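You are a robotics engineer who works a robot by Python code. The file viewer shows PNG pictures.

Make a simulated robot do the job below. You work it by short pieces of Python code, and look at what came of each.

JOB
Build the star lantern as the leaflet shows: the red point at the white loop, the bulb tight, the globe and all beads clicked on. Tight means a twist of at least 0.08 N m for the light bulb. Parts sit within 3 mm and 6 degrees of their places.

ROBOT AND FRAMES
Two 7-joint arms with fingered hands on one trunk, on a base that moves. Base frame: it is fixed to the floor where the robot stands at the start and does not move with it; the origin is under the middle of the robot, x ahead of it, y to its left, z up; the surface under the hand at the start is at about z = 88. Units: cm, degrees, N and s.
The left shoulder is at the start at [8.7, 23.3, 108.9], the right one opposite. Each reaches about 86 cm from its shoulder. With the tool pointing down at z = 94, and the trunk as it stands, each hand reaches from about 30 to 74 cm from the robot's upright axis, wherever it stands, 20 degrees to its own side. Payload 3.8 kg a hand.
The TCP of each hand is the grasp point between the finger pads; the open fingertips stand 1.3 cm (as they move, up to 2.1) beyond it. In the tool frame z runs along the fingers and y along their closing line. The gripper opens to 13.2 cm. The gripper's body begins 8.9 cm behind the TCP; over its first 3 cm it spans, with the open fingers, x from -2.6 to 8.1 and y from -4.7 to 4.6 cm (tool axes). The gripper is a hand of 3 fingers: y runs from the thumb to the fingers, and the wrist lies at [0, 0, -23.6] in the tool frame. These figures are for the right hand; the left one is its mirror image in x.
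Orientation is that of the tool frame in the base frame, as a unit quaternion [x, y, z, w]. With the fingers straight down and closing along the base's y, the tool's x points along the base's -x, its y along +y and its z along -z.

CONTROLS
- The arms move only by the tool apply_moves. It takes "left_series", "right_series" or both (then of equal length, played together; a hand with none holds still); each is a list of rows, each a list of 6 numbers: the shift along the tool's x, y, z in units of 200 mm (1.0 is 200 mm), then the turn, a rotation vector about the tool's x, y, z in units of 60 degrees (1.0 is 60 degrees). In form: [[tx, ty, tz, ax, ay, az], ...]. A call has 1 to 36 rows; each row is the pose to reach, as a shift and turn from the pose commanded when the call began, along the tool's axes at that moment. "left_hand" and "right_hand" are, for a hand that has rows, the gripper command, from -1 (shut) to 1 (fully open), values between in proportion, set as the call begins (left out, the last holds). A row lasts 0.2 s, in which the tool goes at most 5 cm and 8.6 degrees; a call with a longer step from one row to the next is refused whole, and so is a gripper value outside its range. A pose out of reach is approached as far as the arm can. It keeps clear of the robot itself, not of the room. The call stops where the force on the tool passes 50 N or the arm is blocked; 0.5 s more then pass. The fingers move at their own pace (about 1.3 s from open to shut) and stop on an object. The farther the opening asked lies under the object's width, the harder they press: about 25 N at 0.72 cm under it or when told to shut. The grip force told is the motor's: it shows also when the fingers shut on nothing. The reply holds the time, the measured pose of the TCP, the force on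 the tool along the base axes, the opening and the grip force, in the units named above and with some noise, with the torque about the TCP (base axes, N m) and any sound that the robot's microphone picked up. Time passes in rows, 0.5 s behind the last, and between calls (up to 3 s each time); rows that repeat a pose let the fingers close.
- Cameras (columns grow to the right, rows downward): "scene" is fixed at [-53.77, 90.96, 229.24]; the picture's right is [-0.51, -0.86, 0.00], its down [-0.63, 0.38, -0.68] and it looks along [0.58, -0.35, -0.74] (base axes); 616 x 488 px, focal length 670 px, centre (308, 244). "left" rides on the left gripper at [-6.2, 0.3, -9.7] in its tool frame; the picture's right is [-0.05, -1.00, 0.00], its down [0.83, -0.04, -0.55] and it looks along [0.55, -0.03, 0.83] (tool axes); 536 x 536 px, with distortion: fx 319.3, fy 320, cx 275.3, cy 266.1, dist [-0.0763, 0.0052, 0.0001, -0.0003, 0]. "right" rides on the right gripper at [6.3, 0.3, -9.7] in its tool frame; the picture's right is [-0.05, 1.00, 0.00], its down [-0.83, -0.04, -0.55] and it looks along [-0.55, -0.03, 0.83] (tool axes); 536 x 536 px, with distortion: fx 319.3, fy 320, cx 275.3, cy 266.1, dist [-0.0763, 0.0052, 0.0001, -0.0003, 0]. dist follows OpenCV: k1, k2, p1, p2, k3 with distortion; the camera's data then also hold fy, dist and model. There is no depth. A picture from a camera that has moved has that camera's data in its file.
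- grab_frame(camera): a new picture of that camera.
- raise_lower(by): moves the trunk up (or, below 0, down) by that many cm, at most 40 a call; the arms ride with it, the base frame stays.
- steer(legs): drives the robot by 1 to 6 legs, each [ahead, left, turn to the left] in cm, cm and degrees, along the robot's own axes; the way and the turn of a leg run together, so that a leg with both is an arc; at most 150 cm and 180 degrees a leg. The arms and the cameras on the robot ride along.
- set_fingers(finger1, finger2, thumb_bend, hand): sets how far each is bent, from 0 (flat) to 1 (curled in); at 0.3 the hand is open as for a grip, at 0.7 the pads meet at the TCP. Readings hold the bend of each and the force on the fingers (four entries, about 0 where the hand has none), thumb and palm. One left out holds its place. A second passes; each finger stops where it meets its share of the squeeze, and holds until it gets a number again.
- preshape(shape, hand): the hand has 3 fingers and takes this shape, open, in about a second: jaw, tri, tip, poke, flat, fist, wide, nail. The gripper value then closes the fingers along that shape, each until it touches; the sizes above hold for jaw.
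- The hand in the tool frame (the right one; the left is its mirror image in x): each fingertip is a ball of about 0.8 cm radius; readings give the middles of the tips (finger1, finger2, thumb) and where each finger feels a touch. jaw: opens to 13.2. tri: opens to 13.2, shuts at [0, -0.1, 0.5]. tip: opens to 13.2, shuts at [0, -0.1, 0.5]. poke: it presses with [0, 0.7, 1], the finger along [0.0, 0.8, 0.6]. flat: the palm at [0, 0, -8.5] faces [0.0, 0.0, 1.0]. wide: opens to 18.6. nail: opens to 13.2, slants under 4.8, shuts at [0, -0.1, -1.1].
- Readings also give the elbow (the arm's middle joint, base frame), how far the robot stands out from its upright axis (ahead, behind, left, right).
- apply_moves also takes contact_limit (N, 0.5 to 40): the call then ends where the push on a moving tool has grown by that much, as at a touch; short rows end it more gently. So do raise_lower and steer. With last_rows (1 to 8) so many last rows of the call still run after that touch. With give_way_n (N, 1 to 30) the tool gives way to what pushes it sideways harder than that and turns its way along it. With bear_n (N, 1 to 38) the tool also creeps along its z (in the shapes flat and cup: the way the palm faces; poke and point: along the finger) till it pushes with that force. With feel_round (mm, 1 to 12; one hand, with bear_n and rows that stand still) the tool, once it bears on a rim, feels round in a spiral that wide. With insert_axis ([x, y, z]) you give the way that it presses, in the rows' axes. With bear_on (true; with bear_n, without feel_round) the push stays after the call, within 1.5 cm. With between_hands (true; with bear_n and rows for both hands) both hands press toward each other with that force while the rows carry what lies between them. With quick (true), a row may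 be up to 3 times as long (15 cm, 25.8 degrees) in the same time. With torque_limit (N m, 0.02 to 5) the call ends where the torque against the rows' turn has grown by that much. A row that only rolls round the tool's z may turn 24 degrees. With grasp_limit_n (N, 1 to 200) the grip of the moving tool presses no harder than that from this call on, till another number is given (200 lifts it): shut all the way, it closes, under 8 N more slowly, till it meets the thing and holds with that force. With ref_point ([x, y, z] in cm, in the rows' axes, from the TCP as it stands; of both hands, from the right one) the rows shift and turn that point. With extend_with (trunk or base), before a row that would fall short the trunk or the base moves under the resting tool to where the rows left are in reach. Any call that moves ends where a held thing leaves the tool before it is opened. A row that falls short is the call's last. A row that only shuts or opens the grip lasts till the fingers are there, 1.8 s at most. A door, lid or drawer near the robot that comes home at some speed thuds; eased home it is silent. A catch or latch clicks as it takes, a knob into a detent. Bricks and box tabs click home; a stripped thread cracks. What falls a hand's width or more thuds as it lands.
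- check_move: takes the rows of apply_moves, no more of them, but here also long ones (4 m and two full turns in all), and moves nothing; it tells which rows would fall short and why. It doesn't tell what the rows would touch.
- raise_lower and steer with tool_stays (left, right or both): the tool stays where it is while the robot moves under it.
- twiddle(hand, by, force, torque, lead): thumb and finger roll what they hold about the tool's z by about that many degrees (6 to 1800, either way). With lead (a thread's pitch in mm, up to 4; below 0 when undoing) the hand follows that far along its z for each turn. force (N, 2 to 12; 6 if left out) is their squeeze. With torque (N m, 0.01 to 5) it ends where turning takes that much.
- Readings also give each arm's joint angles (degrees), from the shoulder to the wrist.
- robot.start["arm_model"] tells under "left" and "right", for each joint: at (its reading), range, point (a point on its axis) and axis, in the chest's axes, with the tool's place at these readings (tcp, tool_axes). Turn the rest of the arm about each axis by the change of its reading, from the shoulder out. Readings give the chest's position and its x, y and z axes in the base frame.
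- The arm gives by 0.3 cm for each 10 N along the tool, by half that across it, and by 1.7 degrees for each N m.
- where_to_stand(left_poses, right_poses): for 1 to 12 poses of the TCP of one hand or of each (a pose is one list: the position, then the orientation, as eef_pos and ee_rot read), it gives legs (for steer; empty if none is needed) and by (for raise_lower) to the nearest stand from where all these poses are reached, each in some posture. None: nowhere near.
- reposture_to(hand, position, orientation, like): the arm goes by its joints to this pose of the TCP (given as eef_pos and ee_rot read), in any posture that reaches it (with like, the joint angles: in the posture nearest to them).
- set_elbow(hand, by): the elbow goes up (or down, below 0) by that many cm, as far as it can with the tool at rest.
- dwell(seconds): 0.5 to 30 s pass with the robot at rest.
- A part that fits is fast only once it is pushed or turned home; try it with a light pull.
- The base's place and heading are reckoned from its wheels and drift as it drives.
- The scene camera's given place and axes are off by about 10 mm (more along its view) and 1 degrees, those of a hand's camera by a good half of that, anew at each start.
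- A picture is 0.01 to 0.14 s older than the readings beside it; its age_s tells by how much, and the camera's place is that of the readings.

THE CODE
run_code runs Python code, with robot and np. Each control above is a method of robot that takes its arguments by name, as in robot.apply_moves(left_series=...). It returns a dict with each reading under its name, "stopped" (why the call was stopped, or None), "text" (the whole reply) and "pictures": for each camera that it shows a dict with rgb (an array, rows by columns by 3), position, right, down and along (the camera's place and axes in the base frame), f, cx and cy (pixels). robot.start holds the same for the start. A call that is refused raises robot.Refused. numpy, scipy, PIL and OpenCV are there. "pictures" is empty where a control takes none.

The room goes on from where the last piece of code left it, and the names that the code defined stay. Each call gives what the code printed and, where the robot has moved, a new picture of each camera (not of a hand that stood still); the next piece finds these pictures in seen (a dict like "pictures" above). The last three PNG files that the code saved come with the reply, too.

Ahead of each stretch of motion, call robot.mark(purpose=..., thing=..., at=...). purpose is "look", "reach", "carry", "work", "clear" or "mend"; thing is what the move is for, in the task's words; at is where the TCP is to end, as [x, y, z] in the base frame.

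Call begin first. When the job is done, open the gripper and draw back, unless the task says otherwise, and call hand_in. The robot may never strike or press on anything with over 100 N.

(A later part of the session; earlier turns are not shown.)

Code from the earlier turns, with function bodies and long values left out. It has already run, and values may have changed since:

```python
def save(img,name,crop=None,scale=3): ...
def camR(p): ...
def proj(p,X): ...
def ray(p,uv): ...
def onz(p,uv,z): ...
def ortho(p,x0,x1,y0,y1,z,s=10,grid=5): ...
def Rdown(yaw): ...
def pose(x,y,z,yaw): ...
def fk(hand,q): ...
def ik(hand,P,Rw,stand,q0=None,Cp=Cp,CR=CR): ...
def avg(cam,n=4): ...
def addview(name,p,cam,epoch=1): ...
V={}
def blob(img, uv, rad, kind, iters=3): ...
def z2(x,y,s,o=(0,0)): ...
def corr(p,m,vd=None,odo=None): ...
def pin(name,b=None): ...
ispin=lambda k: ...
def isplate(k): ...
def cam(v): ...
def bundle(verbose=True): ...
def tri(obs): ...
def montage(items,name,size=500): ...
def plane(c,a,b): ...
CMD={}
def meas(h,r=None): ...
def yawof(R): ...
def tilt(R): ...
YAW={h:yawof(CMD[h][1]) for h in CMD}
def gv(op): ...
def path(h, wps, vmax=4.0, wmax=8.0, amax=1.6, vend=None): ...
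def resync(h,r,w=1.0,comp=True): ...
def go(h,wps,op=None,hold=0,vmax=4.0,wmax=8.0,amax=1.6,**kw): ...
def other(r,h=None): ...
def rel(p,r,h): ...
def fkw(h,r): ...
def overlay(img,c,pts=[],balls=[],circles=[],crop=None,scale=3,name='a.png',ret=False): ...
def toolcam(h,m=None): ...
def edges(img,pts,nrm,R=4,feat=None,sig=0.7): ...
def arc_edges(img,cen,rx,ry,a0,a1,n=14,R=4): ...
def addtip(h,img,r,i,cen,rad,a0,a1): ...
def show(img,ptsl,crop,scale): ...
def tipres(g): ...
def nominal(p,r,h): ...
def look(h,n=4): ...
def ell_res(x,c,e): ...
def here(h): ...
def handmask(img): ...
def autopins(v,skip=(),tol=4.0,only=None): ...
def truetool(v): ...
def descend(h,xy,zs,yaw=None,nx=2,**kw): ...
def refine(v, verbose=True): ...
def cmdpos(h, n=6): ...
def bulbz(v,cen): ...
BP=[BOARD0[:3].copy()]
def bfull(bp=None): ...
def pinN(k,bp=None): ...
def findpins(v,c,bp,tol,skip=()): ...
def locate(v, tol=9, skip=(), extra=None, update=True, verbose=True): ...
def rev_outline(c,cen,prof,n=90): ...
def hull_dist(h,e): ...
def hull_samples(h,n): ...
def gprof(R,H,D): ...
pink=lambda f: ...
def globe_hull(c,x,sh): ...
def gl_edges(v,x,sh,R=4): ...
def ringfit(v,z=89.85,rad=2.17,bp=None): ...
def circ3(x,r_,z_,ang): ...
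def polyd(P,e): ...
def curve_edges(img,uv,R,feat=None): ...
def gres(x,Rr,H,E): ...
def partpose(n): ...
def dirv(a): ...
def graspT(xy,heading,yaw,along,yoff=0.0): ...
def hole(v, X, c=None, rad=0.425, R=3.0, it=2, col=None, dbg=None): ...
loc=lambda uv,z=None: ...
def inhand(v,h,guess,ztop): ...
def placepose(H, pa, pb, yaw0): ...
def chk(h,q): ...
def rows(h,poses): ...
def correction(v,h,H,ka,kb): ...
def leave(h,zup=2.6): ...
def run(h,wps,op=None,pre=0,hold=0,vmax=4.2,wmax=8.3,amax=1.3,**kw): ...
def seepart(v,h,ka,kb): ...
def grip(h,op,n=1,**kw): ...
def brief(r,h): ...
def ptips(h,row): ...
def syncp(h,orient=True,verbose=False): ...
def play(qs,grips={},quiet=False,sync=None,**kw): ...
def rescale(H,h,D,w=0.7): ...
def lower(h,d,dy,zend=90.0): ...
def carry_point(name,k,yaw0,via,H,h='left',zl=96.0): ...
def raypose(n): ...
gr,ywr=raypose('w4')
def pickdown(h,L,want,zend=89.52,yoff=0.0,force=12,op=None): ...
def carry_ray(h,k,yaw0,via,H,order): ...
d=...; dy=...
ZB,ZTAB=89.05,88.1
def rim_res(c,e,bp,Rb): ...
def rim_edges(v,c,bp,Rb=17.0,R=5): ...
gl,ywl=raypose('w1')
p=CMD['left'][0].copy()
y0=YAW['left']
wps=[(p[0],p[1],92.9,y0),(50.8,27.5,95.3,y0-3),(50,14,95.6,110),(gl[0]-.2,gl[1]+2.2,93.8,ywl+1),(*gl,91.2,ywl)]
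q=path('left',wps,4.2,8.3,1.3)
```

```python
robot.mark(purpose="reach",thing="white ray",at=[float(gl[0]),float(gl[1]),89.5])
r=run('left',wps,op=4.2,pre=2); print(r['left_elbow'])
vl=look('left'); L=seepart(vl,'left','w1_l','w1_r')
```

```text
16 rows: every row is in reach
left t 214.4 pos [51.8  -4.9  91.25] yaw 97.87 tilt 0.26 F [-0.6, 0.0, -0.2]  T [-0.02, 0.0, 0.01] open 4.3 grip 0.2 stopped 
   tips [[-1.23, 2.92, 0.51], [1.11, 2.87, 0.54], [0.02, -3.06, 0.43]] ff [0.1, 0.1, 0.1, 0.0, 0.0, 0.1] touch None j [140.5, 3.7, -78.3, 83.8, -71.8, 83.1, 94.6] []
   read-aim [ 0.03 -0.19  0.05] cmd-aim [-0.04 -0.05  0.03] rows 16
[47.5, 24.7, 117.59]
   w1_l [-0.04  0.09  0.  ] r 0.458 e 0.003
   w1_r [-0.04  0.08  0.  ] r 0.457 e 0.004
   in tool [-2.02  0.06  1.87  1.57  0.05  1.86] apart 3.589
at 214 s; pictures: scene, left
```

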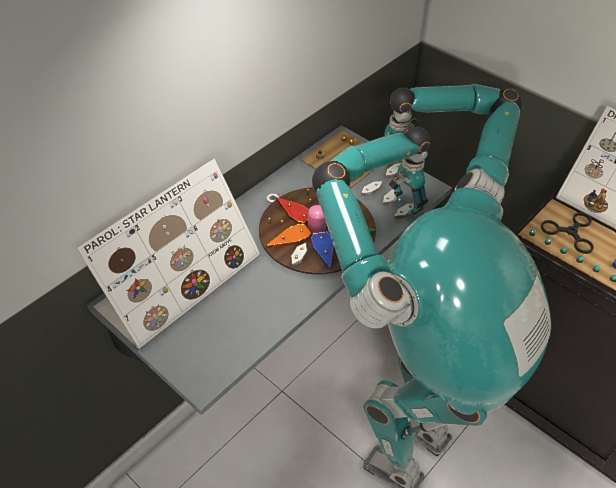

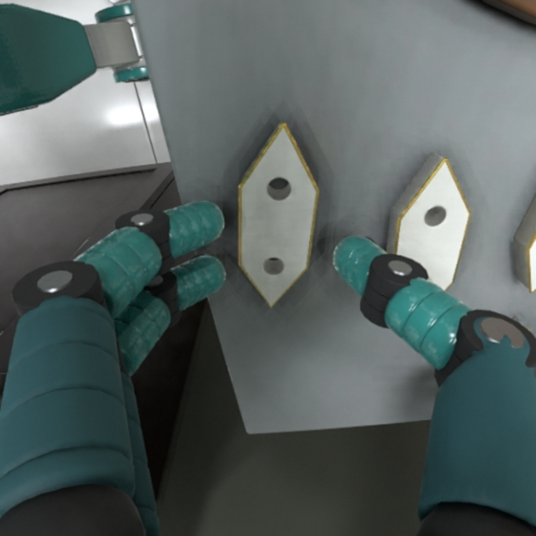

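```python
r=pickdown('left',L,-1.8,89.54,yoff=-0.1,force=10)
assert r is not None and r['left_grasp_force']>6
v=look('left'); H=inhand(v,'left',[(-1.8,-0.1),(1.8,-0.1)],0.16)
BP[0]=np.array([58.65,21.42,16.75])
vh,H2,d,dy=carry_ray('left',2,17,lambda xy,yw:[(51.2,-1.5,94.6,86),(48,11,95.2,38),(xy[0],xy[1]-1.0,94.2,yw+2)],H,'cd')
```

```text
shift [-0.22  0.16] turn 0.05
left t 215.9 pos [51.61 -4.65 89.39] yaw 97.87 tilt 0.11 F [-0.3, -0.2, 0.3]  T [0.0, -0.02, -0.04] open 4.3 grip 0.0 stopped 
   tips [[-1.23, 2.92, 0.51], [1.11, 2.87, 0.54], [0.02, -3.06, 0.43]] ff [0.0, 0.0, 0.0, 0.0, 0.1, 0.0] touch None j [139.1, 3.6, -79.8, 85.4, -73.1, 81.5, 95.7] []
   read-aim [ 0.07 -0.09 -0.15] cmd-aim [ 0.01 -0.    0.02] rows 6
left t 217.2 pos [51.6  -4.65 89.41] yaw 97.87 tilt 0.11 F [0.1, 0.3, 0.2] [0.06, -0.26, 0.19] T [0.02, -0.01, 0.0] open 2.69 grip 10.3 stopped 
   tips [[-1.22, 2.04, 0.48], [1.17, 2.09, 0.48], [-0.04, -2.23, 0.34]] ff [3.8, 3.0, 0.0, 0.0, 6.9, 0.1] touch [[-1.11, 1.52, 0.42], [1.2, 1.52, 0.54], [-0.06, -1.46, 0.41]] j [139.1, 3.6, -79.8, 85.4, -73.1, 81.5, 95.6] []
  hole [-1.75 -0.08  0.16] r 0.456 e 0.008
  hole [ 1.84 -0.06  0.16] r 0.443 e 0.012
  apart 3.597
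16 rows: every row is in reach
left t 220.7 pos [47.42 18.16 93.07] yaw 16.80 tilt 0.23 F [0.4, 0.1, -0.2]  T [0.01, 0.03, -0.01] open 2.56 grip 10.0 stopped 
   tips [[-1.22, 2.04, 0.48], [1.17, 2.09, 0.48], [-0.04, -2.23, 0.34]] ff [5.2, 4.1, 0.1, 0.0, 9.1, 0.1] touch [[-1.11, 1.48, 0.48], [1.16, 1.51, 0.46], [-0.03, -1.49, 0.43]] j [121.7, 42.1, -67.0, 125.0, -75.7, 92.8, 15.5] []
   read-aim [ 0.24  0.12 -0.13] cmd-aim [-0.03  0.05 -0.07] rows 16
  hole [-1.76 -0.07  0.16] r 0.452 e 0.002
  hole [ 1.83 -0.05  0.16] r 0.449 e 0.002
  apart 3.591
left44 pins ['a3', 'b2', 'b3'] board [58.78 21.47 16.86] moved [0.13 0.05 0.11] vd [ 0.06 -0.06 -0.  ] rms 0.43 []
correction [-0.01 -0.06] yaw 0.52 tool z 93.11 tilt 0.25 holes off [-0.01 -0.04 -0.01 -0.08]
at 221 s; pictures: scene, left, a.png
```

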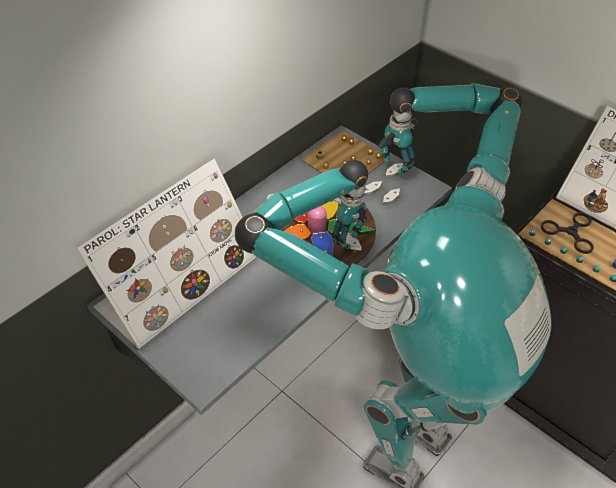

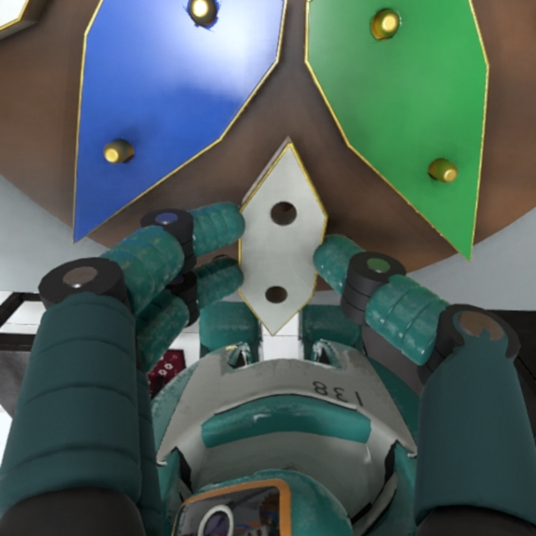

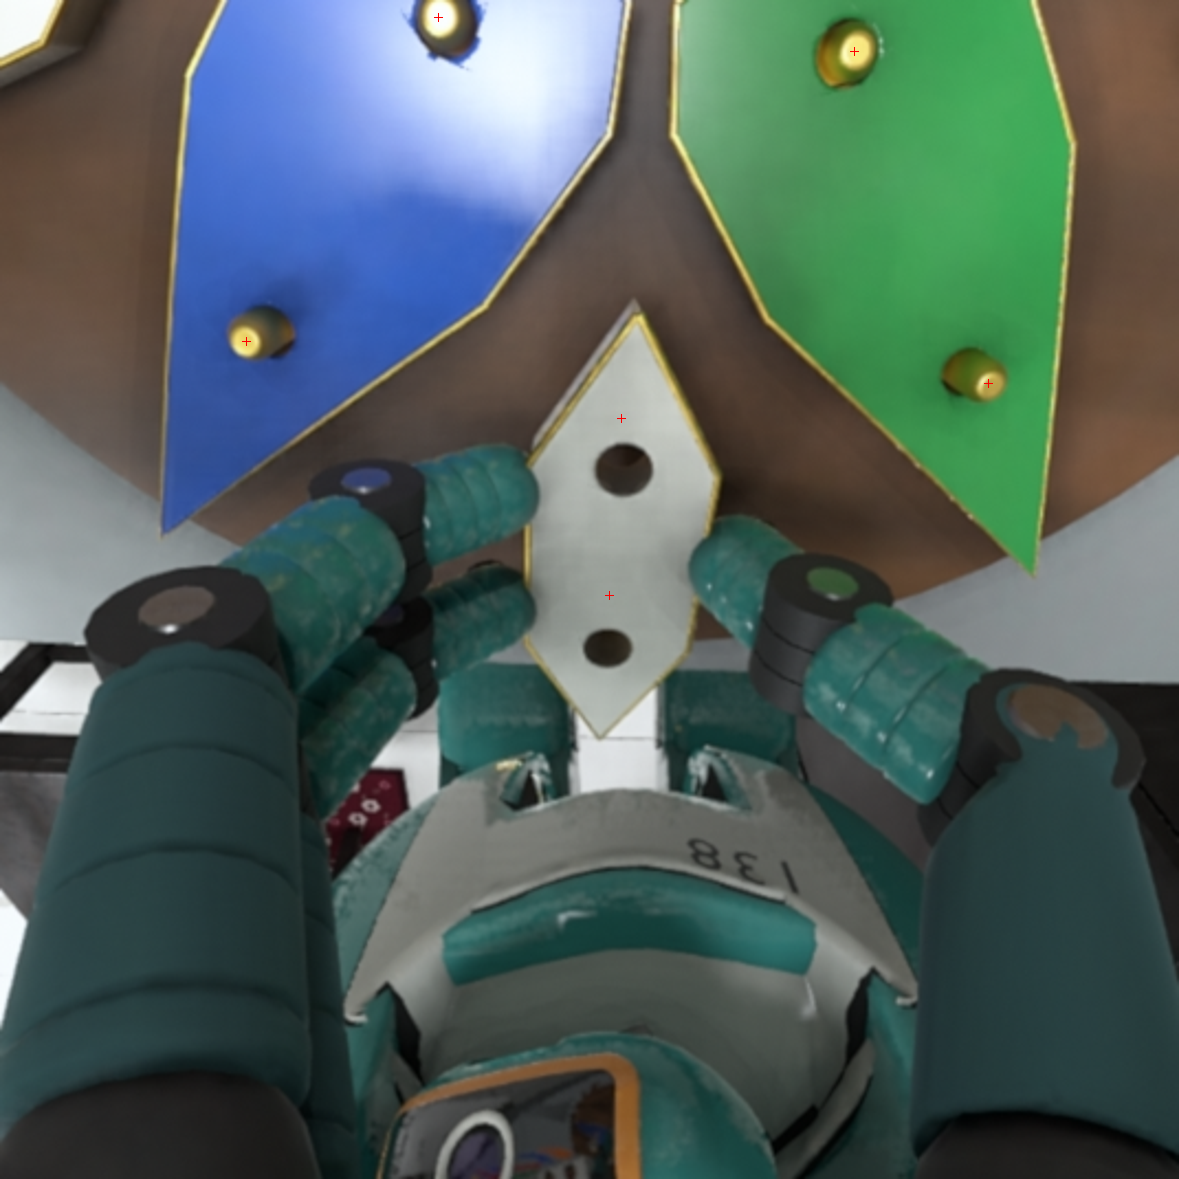

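```python
vp=lower('left',d+[0.04,0.02],dy*0.8)
```

```text
left t 223.5 pos [47.17 17.96 90.55] yaw 17.36 tilt 0.26 F [-0.3, 0.4, 0.1]  T [0.03, 0.02, -0.01] open 2.61 grip 9.8 stopped stopped in row 12 (left hand): the force on the tool changed by as much as 
   tips [[-1.22, 2.04, 0.48], [1.17, 2.09, 0.48], [-0.04, -2.23, 0.34]] ff [5.3, 4.1, 0.0, 0.0, 9.4, 0.0] touch [[-1.04, 1.45, 0.52], [1.2, 1.47, 0.47], [0.04, -1.54, 0.44]] j [119.2, 41.3, -69.3, 126.1, -79.6, 91.3, 16.7] []
   read-aim [-0.02 -0.1   0.43] cmd-aim [-0.   -0.    0.39] rows 12
at 224 s; pictures: scene, left, a.png
```

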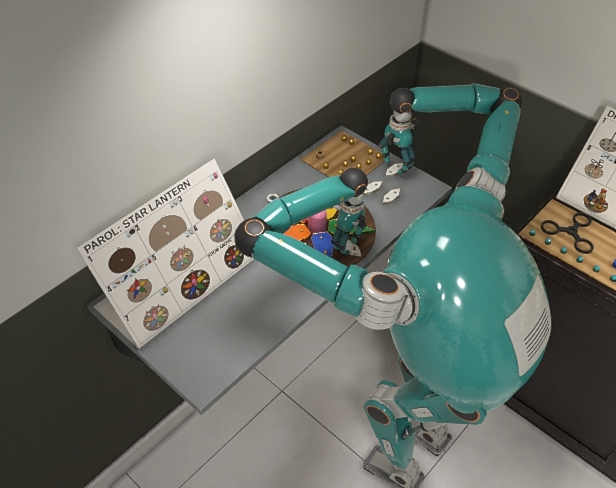

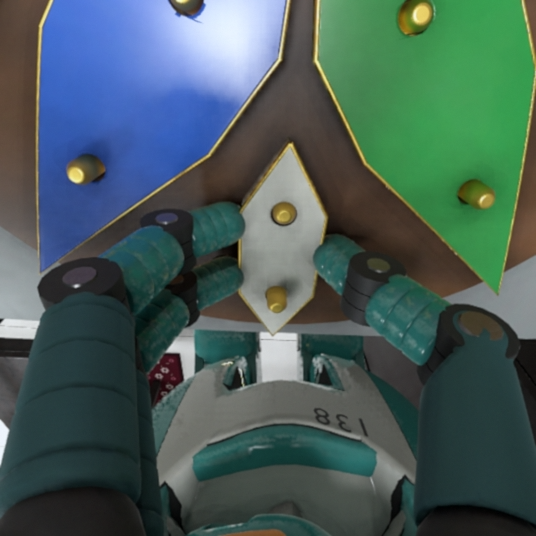

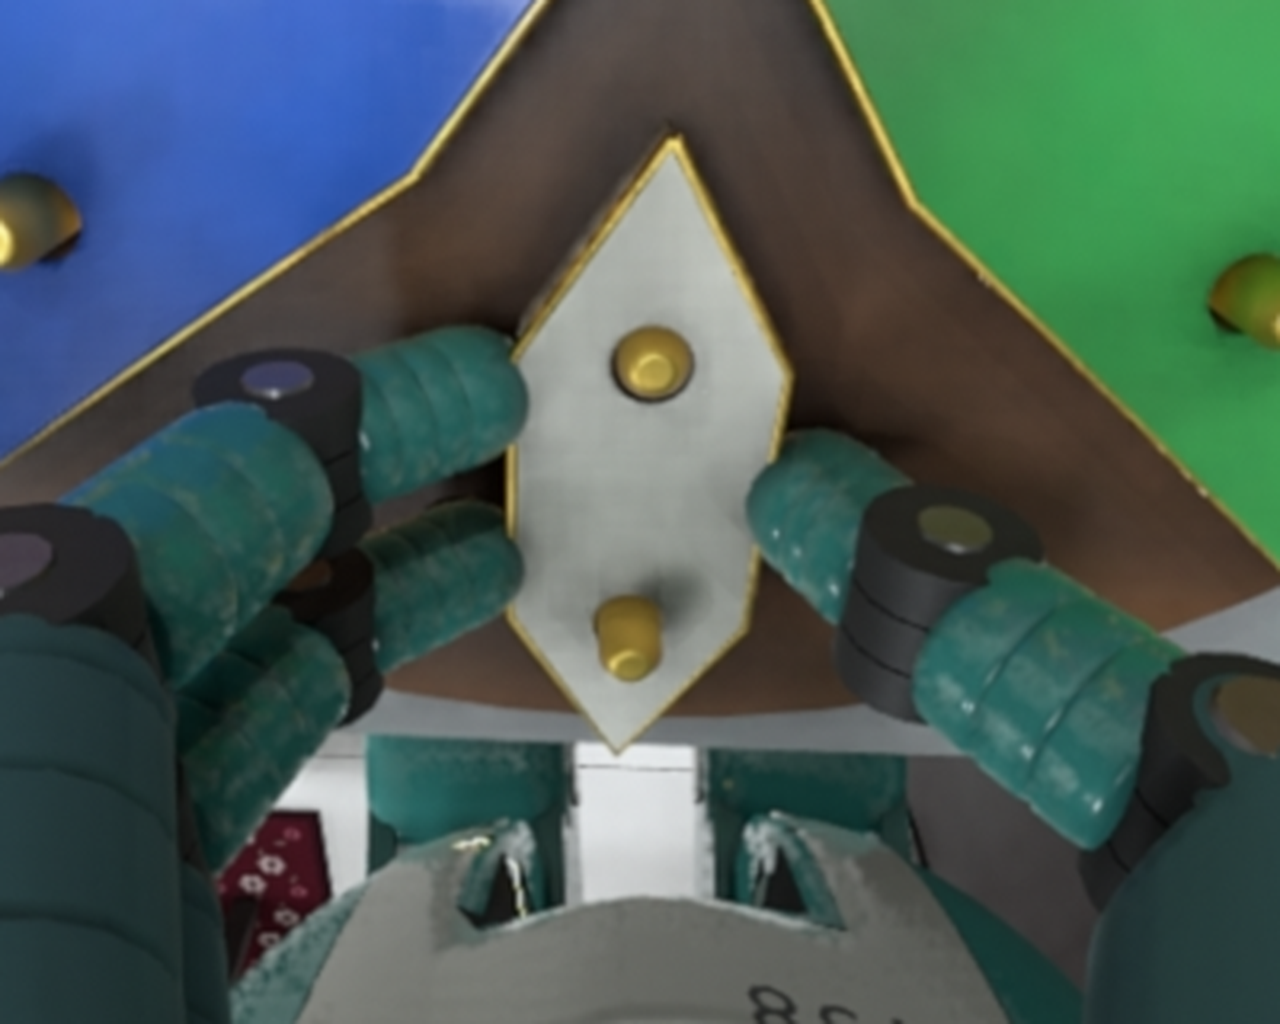

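```python
p=CMD['left'][0].copy(); y0=YAW['left']
robot.mark(purpose="clear",thing="white ray",at=[40.0,52.0,102.0])
r=run('left',[(p[0],p[1],92.9,y0),(46,22,96.5,y0+12),(42,40,101,85),(40,52,102,120)],op=4.4,pre=2)
vside=look('left')
syncp('right',verbose=True)
vr4=look('right'); LR=seepart(vr4,'right','w4_l','w4_r')
robot.mark(purpose="reach",thing="white ray",at=[float(gr[0]),float(gr[1]),89.5])
r=pickdown('right',LR,-1.8,89.6,yoff=-0.03,force=10)
v=look('right'); H=inhand(v,'right',[(-1.8,0),(1.8,0)],0.16)
```

```text
20 rows: every row is in reach
left t 228.7 pos [ 40.07  52.01 102.16] yaw 120.00 tilt 0.26 F [0.5, 0.1, -0.2]  T [-0.01, 0.03, -0.03] open 4.3 grip 0.2 stopped 
   tips [[-1.12, 2.96, 0.62], [1.17, 3.05, 0.53], [0.0, -3.11, 0.38]] ff [0.0, 0.1, 0.1, 0.1, 0.0, 0.0] touch None j [114.7, 105.5, -61.0, 120.4, -63.5, 103.1, 54.4] []
   read-aim [0.07 0.01 0.16] cmd-aim [ 0.03 -0.01  0.08] rows 20
sync right [ 0.01 -0.03 -0.02] [-0.2   0.02  0.01] read-cmd [-0.01 -0.01 -0.18]
   w4_l [ 0.04 -0.05  0.  ] r 0.445 e 0.002
   w4_r [-0. -0.  0.] r 0.452 e 0.004
   in tool [-1.7  -0.02  1.76  1.85  0.01  1.78] apart 3.552
shift [0.1  0.02] turn -0.53
right t 230.2 pos [ 67.93 -12.08  89.46] yaw 104.38 tilt 0.34 F [0.2, 0.1, -0.5]  T [0.02, 0.01, 0.0] open 4.62 grip 0.0 stopped 
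   tips [[1.15, 2.97, 0.56], [-1.16, 3.14, 0.5], [0.07, -3.11, 0.39]] ff [0.0, 0.0, 0.0, 0.0, 0.1, 0.1] touch None j [60.0, 101.2, -24.6, 123.4, 102.3, -90.2, -127.0] []
   read-aim [ 0.05 -0.04 -0.14] cmd-aim [-0.01 -0.    0.01] rows 6
right t 231.9 pos [ 67.94 -12.08  89.48] yaw 104.38 tilt 0.34 F [0.1, 0.8, 0.3] [-0.14, -0.16, 0.03] T [-0.01, 0.0, 0.02] open 2.66 grip 9.8 stopped 
   tips [[1.26, 2.13, 0.45], [-1.15, 2.15, 0.57], [-0.04, -2.14, 0.44]] ff [4.3, 4.1, 0.0, 0.0, 8.6, 0.0] touch [[1.1, 1.54, 0.51], [-1.22, 1.52, 0.54], [-0.03, -1.46, 0.44]] j [60.0, 101.3, -24.6, 123.4, 102.3, -90.2, -127.0] []
  hole [-1.84 -0.01  0.16] r 0.448 e 0.002
  hole [ 1.71 -0.07  0.16] r 0.458 e 0.004
  apart 3.558
at 232 s; pictures: scene, right, left
```

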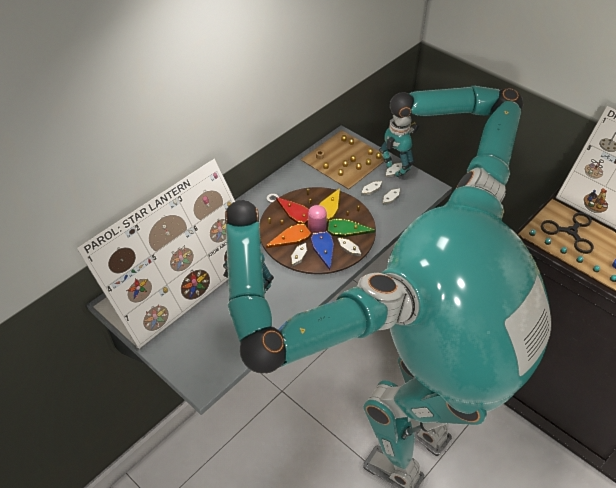

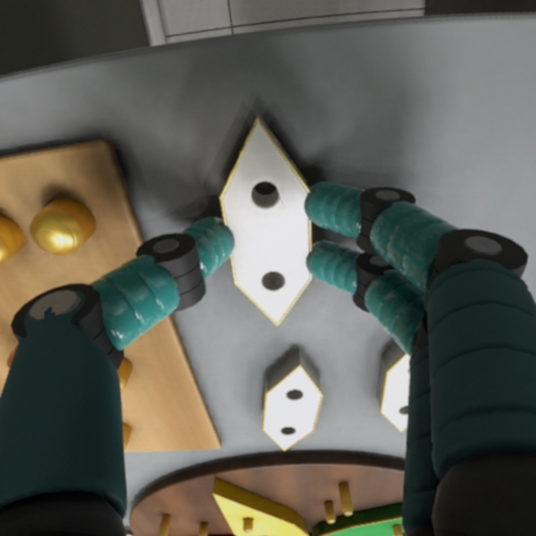

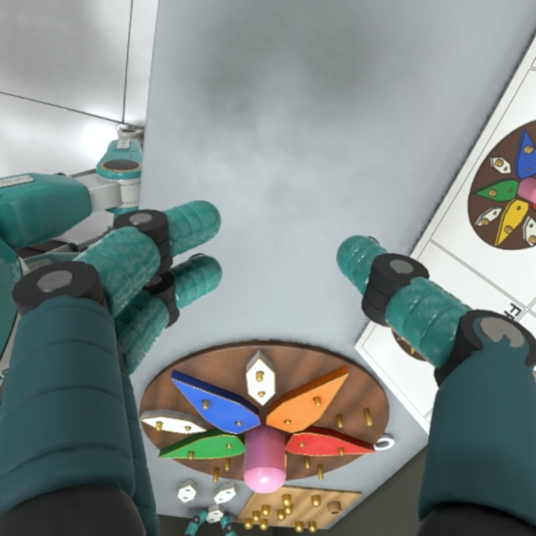

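```python
BP[0]=np.array([58.68,21.42,16.8])
H=rescale(H,'right',3.6,0.5)
vh,H2,d,dy=carry_ray('right',0,53,lambda xy,yw:[(68,-8,94.7,100),(67.8,18,95.4,68),(xy[0]+.3,xy[1]-1.3,94.3,yw+1)],H,'dc')
```

```text
17 rows: every row is in reach
right t 235.6 pos [65.83 30.88 93.12] yaw 51.70 tilt 0.32 F [-0.1, 0.3, -0.3]  T [0.01, 0.02, -0.02] open 2.59 grip 10.3 stopped 
   tips [[1.21, 2.18, 0.65], [-1.15, 2.15, 0.57], [-0.04, -2.14, 0.44]] ff [4.7, 4.0, 0.0, 0.0, 8.6, 0.1] touch [[1.05, 1.44, 0.49], [-1.15, 1.45, 0.52], [0.0, -1.52, 0.38]] j [120.7, 27.9, -68.2, 70.2, 93.0, -98.4, -50.5] []
   read-aim [-0.01 -0.05 -0.08] cmd-aim [ 0.04 -0.03  0.02] rows 17
  hole [-1.89 -0.03  0.22] r 0.449 e 0.003
  hole [ 1.72 -0.1   0.22] r 0.448 e 0.002
  apart 3.610
right49 pins ['b0', 'b1'] board [58.68 21.34 16.94] moved [ 0.   -0.08  0.14] vd [ 0.08 -0.01  0.01] rms 0.09 []
correction [-0.02 -0.02] yaw 0.19 tool z 93.23 tilt 0.30 holes off [-0.03 -0.01 -0.02 -0.02]
at 236 s; pictures: scene, right, a.png
```

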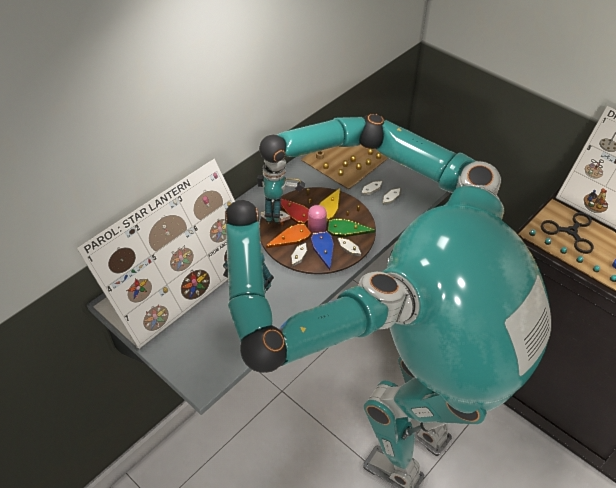

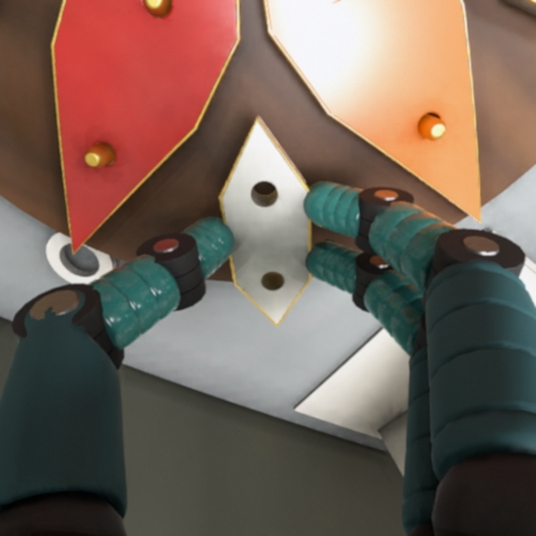

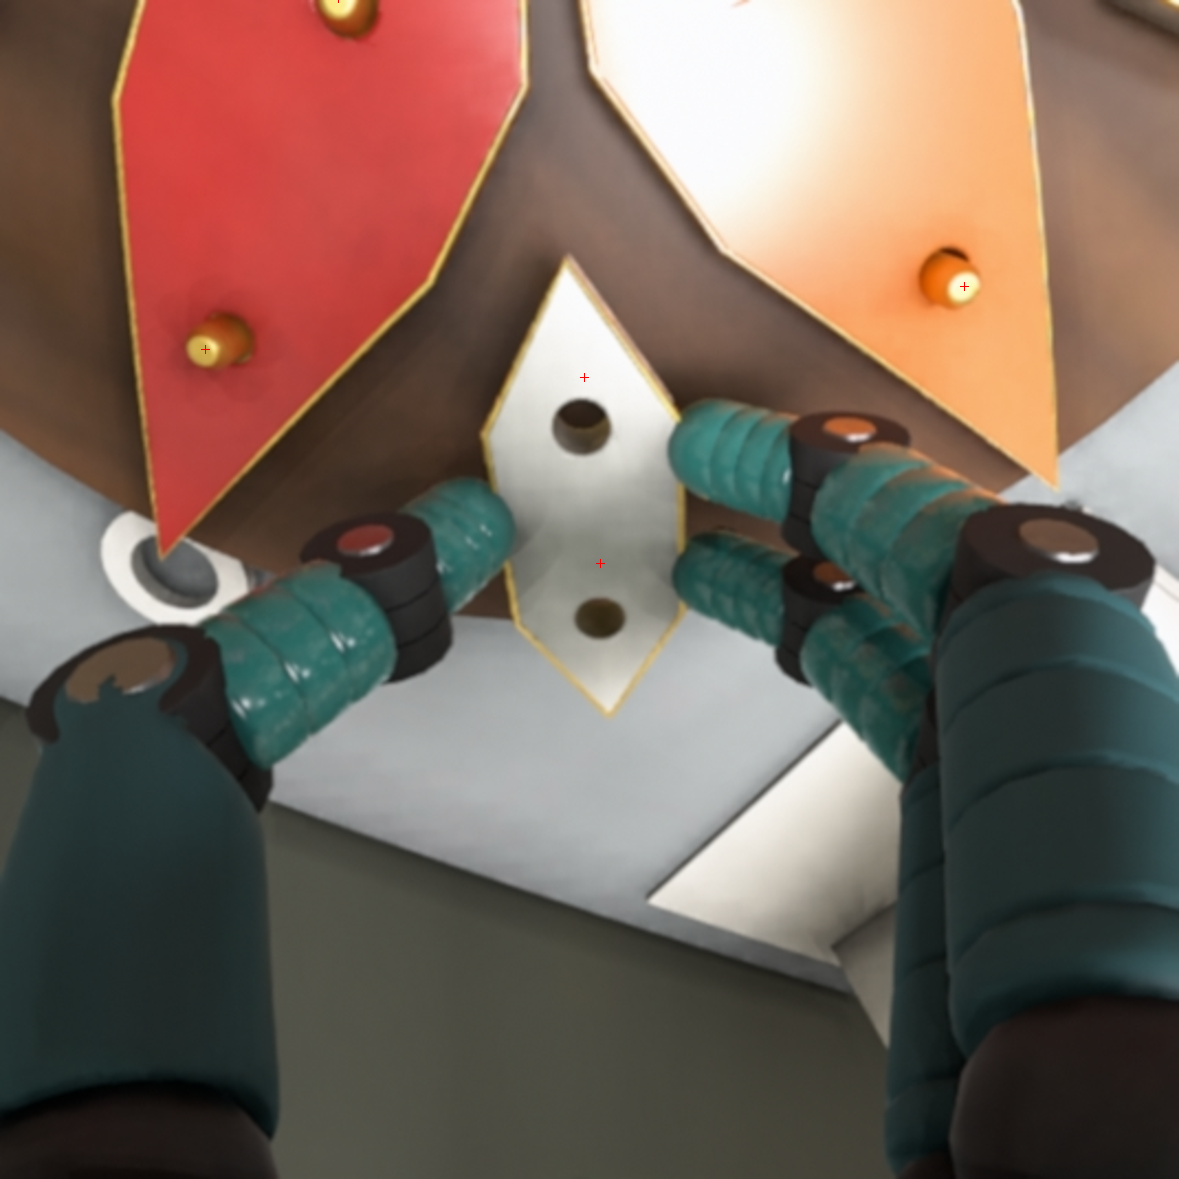

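```python
vp=lower('right',d,dy)
```

```text
right t 238.3 pos [65.95 30.96 90.67] yaw 52.10 tilt 0.16 F [0.6, 0.8, 1.0]  T [0.02, 0.02, 0.05] open 2.59 grip 9.6 stopped stopped in row 11 (right hand): the force on the tool changed by as much as
   tips [[1.25, 2.06, 0.53], [-1.15, 2.15, 0.57], [-0.04, -2.14, 0.44]] ff [4.9, 4.1, 0.0, 0.0, 9.0, 0.0] touch [[1.1, 1.5, 0.53], [-1.19, 1.5, 0.54], [-0.01, -1.54, 0.39]] j [118.3, 27.4, -69.0, 70.9, 91.3, -96.8, -50.6] []
   read-aim [0.1  0.08 0.55] cmd-aim [-0.03  0.03  0.53] rows 12
at 238 s; pictures: scene, right, a.png
```

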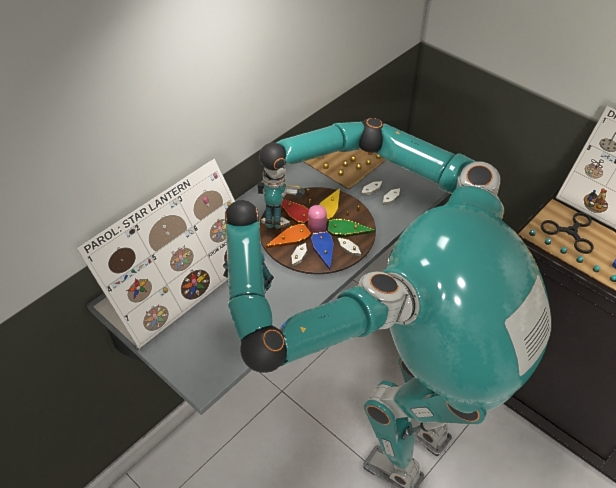

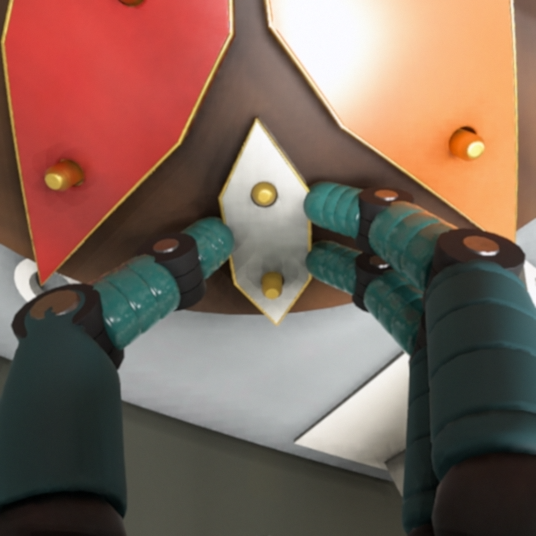

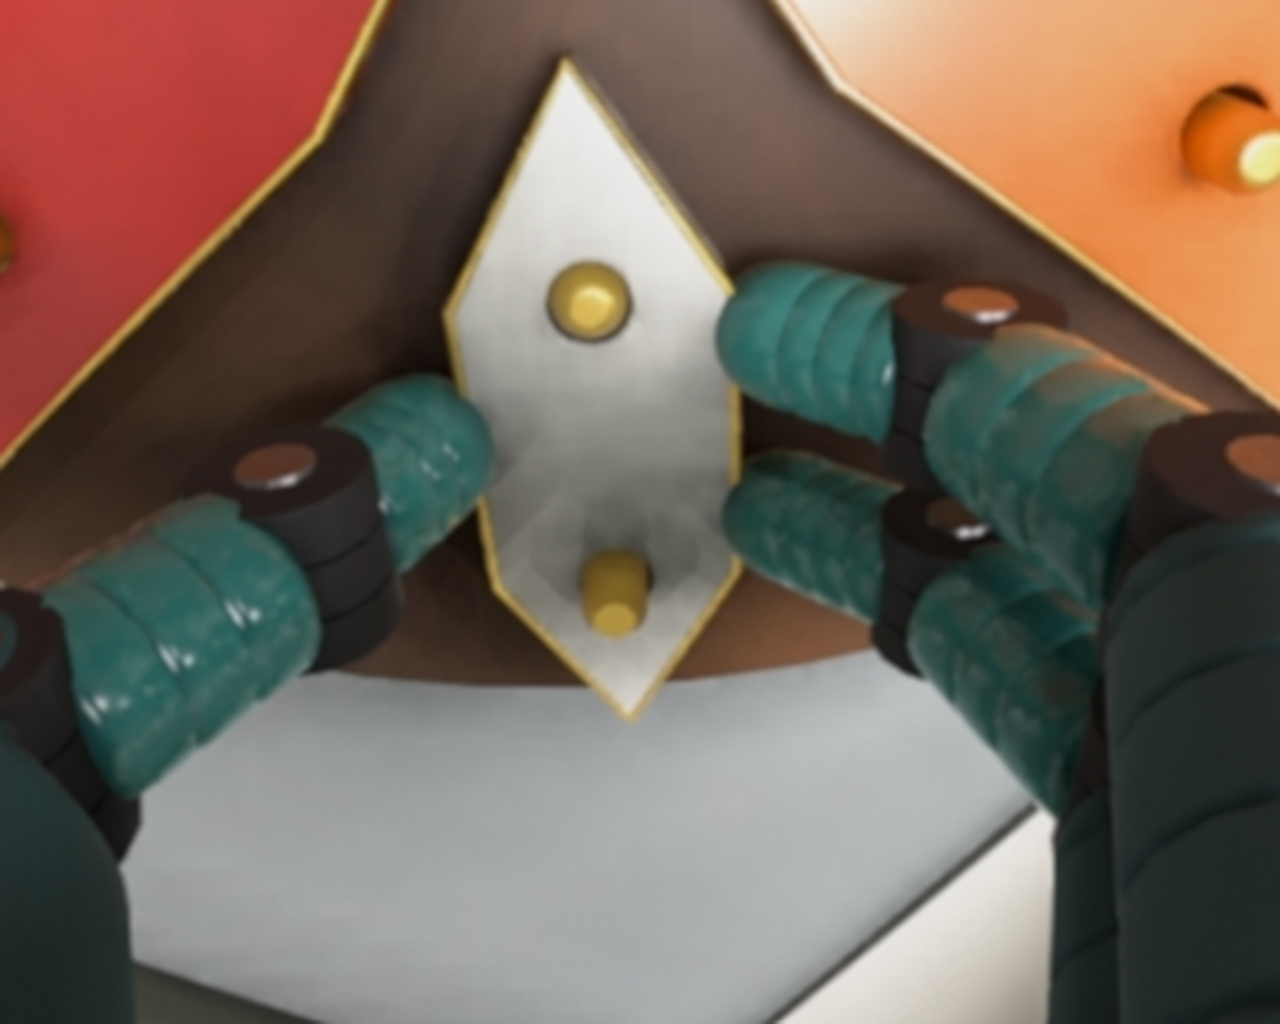

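```python
gr,ywr=raypose('w2')
p=CMD['right'][0].copy(); y0=YAW['right']
robot.mark(purpose="reach",thing="white ray",at=[float(gr[0]),float(gr[1]),89.5])
r=run('right',[(p[0],p[1],93.0,y0),(67,27,95.3,y0+4),(66.3,13,95.6,78),(gr[0]+.8,gr[1]+2.2,93.8,ywr-2),(*gr,91.3,ywr)],op=4.2,pre=2)
vl=look('right'); LR=seepart(vl,'right','w2_l','w2_r')
```

```text
16 rows: every row is in reach
right t 242.8 pos [58.71 -4.31 91.29] yaw 107.25 tilt 0.11 F [-0.2, 0.2, -0.1]  T [0.03, 0.01, -0.02] open 4.11 grip 0.1 stopped 
   tips [[1.16, 2.91, 0.68], [-1.24, 2.91, 0.49], [-0.01, -2.97, 0.39]] ff [0.0, 0.0, 0.0, 0.0, 0.1, 0.1] touch None j [92.7, 93.3, -49.0, 140.4, 106.1, -91.3, -102.8] []
   read-aim [ 0.05  0.15 -0.01] cmd-aim [ 0.03 -0.05 -0.01] rows 16
   w2_l [0.03 0.09 0.  ] r 0.446 e 0.003
   w2_r [0.03 0.09 0.  ] r 0.458 e 0.003
   in tool [-1.73  0.    1.85  1.85  0.02  1.85] apart 3.580
at 243 s; pictures: scene, right
```

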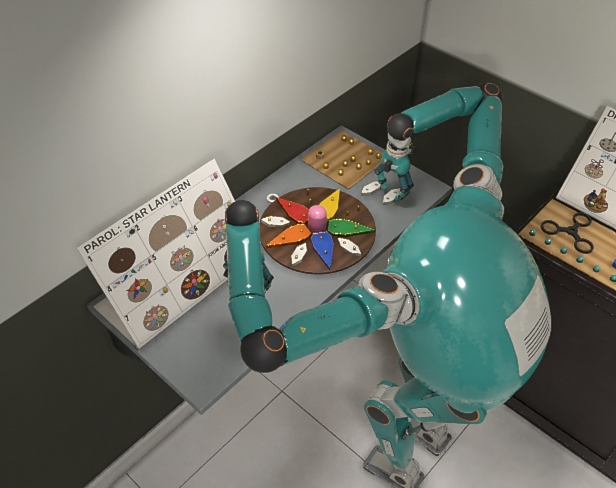

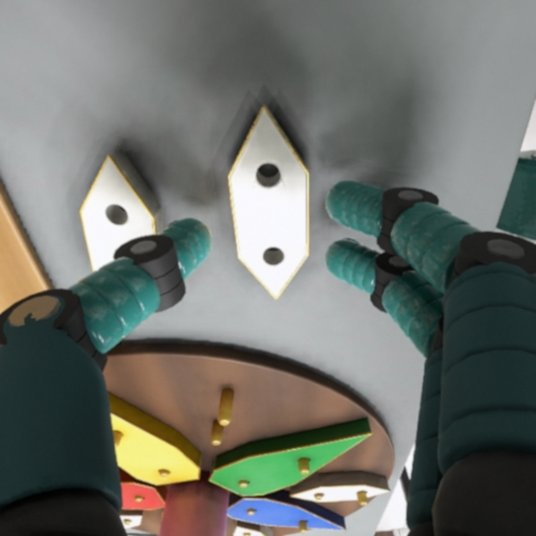

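```python
r=pickdown('right',LR,-1.8,89.55,yoff=-0.03,force=10)
assert r is not None and r['right_grasp_force']>6
v=look('right'); H=rescale(inhand(v,'right',[(-1.8,0),(1.8,0)],0.2),'right',3.6,0.5)
BP[0]=np.array([58.68,21.42,16.8])
vh,H2,d,dy=carry_ray('right',3,89,lambda xy,yw:[(58.6,-1.8,94.2,103),(58.5,6,94.5,92)],H,'cd')
```

```text
shift [0.07 0.04] turn -0.23
right t 244.3 pos [58.68 -4.54 89.53] yaw 106.67 tilt 0.16 F [0.0, -0.7, -0.6]  T [0.02, -0.01, 0.02] open 4.11 grip 0.0 stopped 
   tips [[1.16, 2.91, 0.68], [-1.24, 2.91, 0.49], [-0.01, -2.97, 0.39]] ff [0.0, 0.0, 0.1, 0.0, 0.0, 0.0] touch None j [90.1, 93.3, -50.1, 141.2, 103.0, -89.3, -102.4] []
   read-aim [ 0.02  0.04 -0.02] cmd-aim [-0.01 -0.   -0.03] rows 6
right t 245.7 pos [58.68 -4.55 89.54] yaw 106.58 tilt 0.16 F [0.2, 0.2, -0.3] [-0.3, 0.11, -0.02] T [-0.01, -0.01, 0.0] open 2.55 grip 9.9 stopped 
   tips [[1.19, 2.02, 0.49], [-1.2, 2.09, 0.47], [0.07, -2.22, 0.39]] ff [5.5, 4.5, 0.0, 0.0, 10.0, 0.1] touch [[1.1, 1.35, 0.47], [-1.15, 1.52, 0.47], [0.02, -1.44, 0.38]] j [90.1, 93.3, -50.1, 141.2, 103.0, -89.4, -102.4] []
  hole [-1.98 -0.03  0.2 ] r 0.455 e 0.003
  hole [ 1.63 -0.14  0.2 ] r 0.469 e 0.003
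  apart 3.611
10 rows: every row is in reach
right t 247.8 pos [58.36  9.21 93.1 ] yaw 87.25 tilt 0.34 F [-0.2, 0.3, -0.8]  T [0.01, 0.06, 0.0] open 2.56 grip 9.9 stopped 
   tips [[1.19, 2.02, 0.49], [-1.2, 2.09, 0.47], [0.07, -2.22, 0.39]] ff [5.4, 4.6, 0.0, 0.0, 9.9, 0.0] touch [[1.07, 1.45, 0.47], [-1.13, 1.52, 0.57], [0.03, -1.55, 0.35]] j [108.4, 63.2, -58.4, 125.7, 102.5, -99.1, -66.4] []
   read-aim [ 0.03 -0.05 -0.1 ] cmd-aim [-0.    0.05 -0.02] rows 10
  hole [-1.98 -0.05  0.18] r 0.448 e 0.005
  hole [ 1.66 -0.15  0.18] r 0.463 e 0.005
  apart 3.641
right53 pins ['a0', 'a2', 'a3', 'b0', 'c4'] board [58.74 21.44 17.23] moved [0.06 0.02 0.43] vd [ 0.07  0.05 -0.01] rms 0.18 []
correction [0.07 0.04] yaw 0.40 tool z 93.21 tilt 0.21 holes off [0.05 0.04 0.08 0.05]
at 248 s; pictures: scene, right, a.png
```

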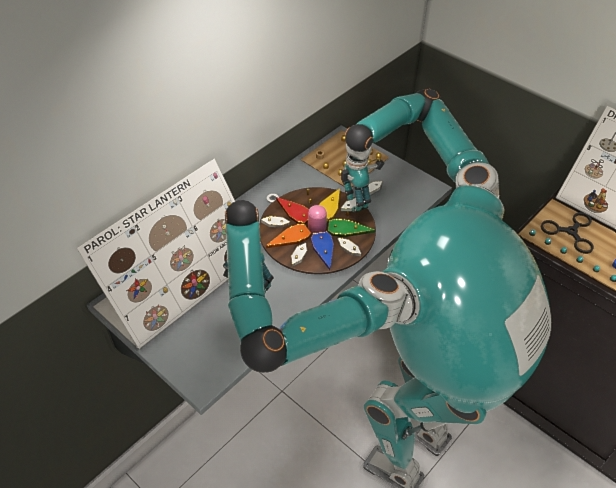

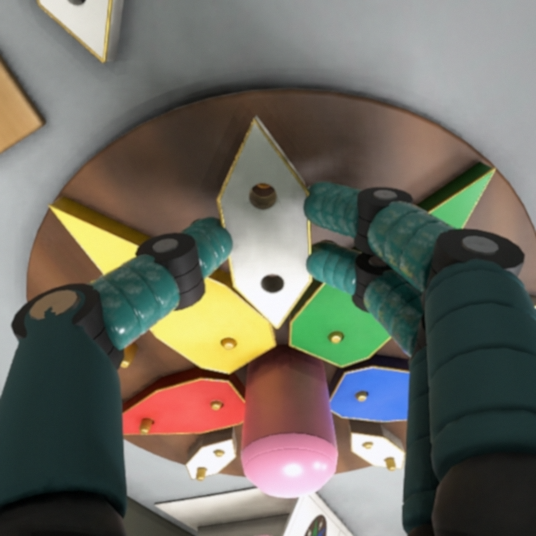

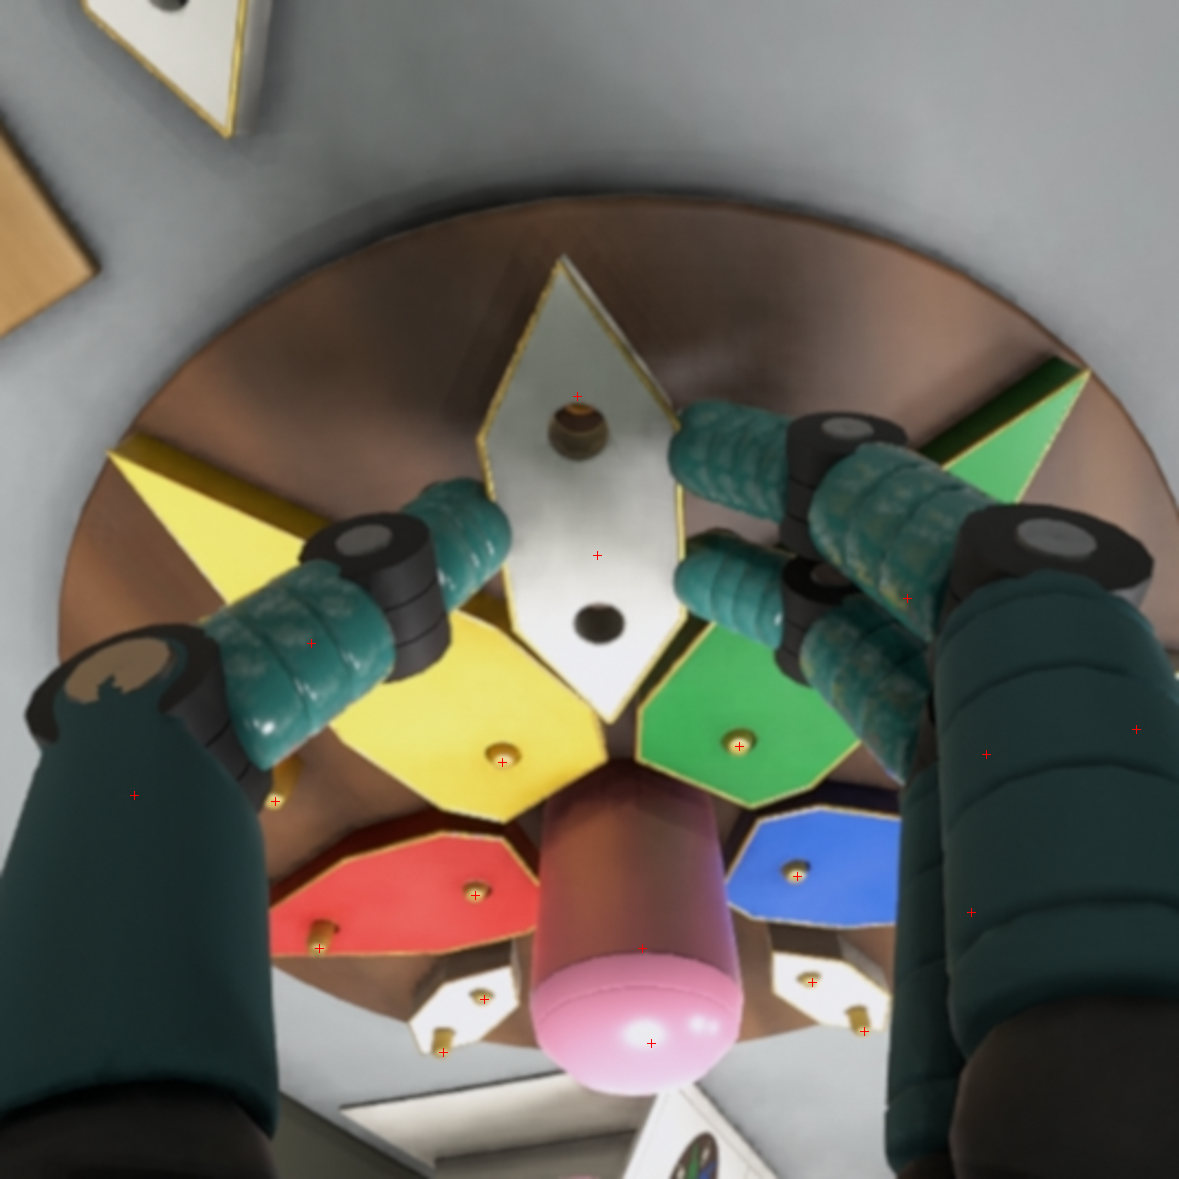

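```python
vp=lower('right',d,dy*0.7)
```

```text
right t 250.8 pos [58.37  9.3  90.47] yaw 87.32 tilt 0.11 F [1.0, 0.4, 0.6]  T [-0.04, -0.03, 0.03] open 2.57 grip 10.0 stopped stopped in row 12 (right hand): the force on the tool changed by as much as
   tips [[1.19, 2.02, 0.49], [-1.2, 2.09, 0.47], [0.07, -2.22, 0.39]] ff [5.9, 4.5, 0.1, 0.1, 10.4, 0.0] touch [[1.04, 1.35, 0.63], [-1.16, 1.52, 0.56], [-0.04, -1.5, 0.42]] j [105.2, 62.5, -60.0, 126.8, 98.4, -97.1, -66.3] []
   read-aim [-0.03 -0.05  0.35] cmd-aim [-0.    0.01  0.3 ] rows 12
at 251 s; pictures: scene, right, a.png
```

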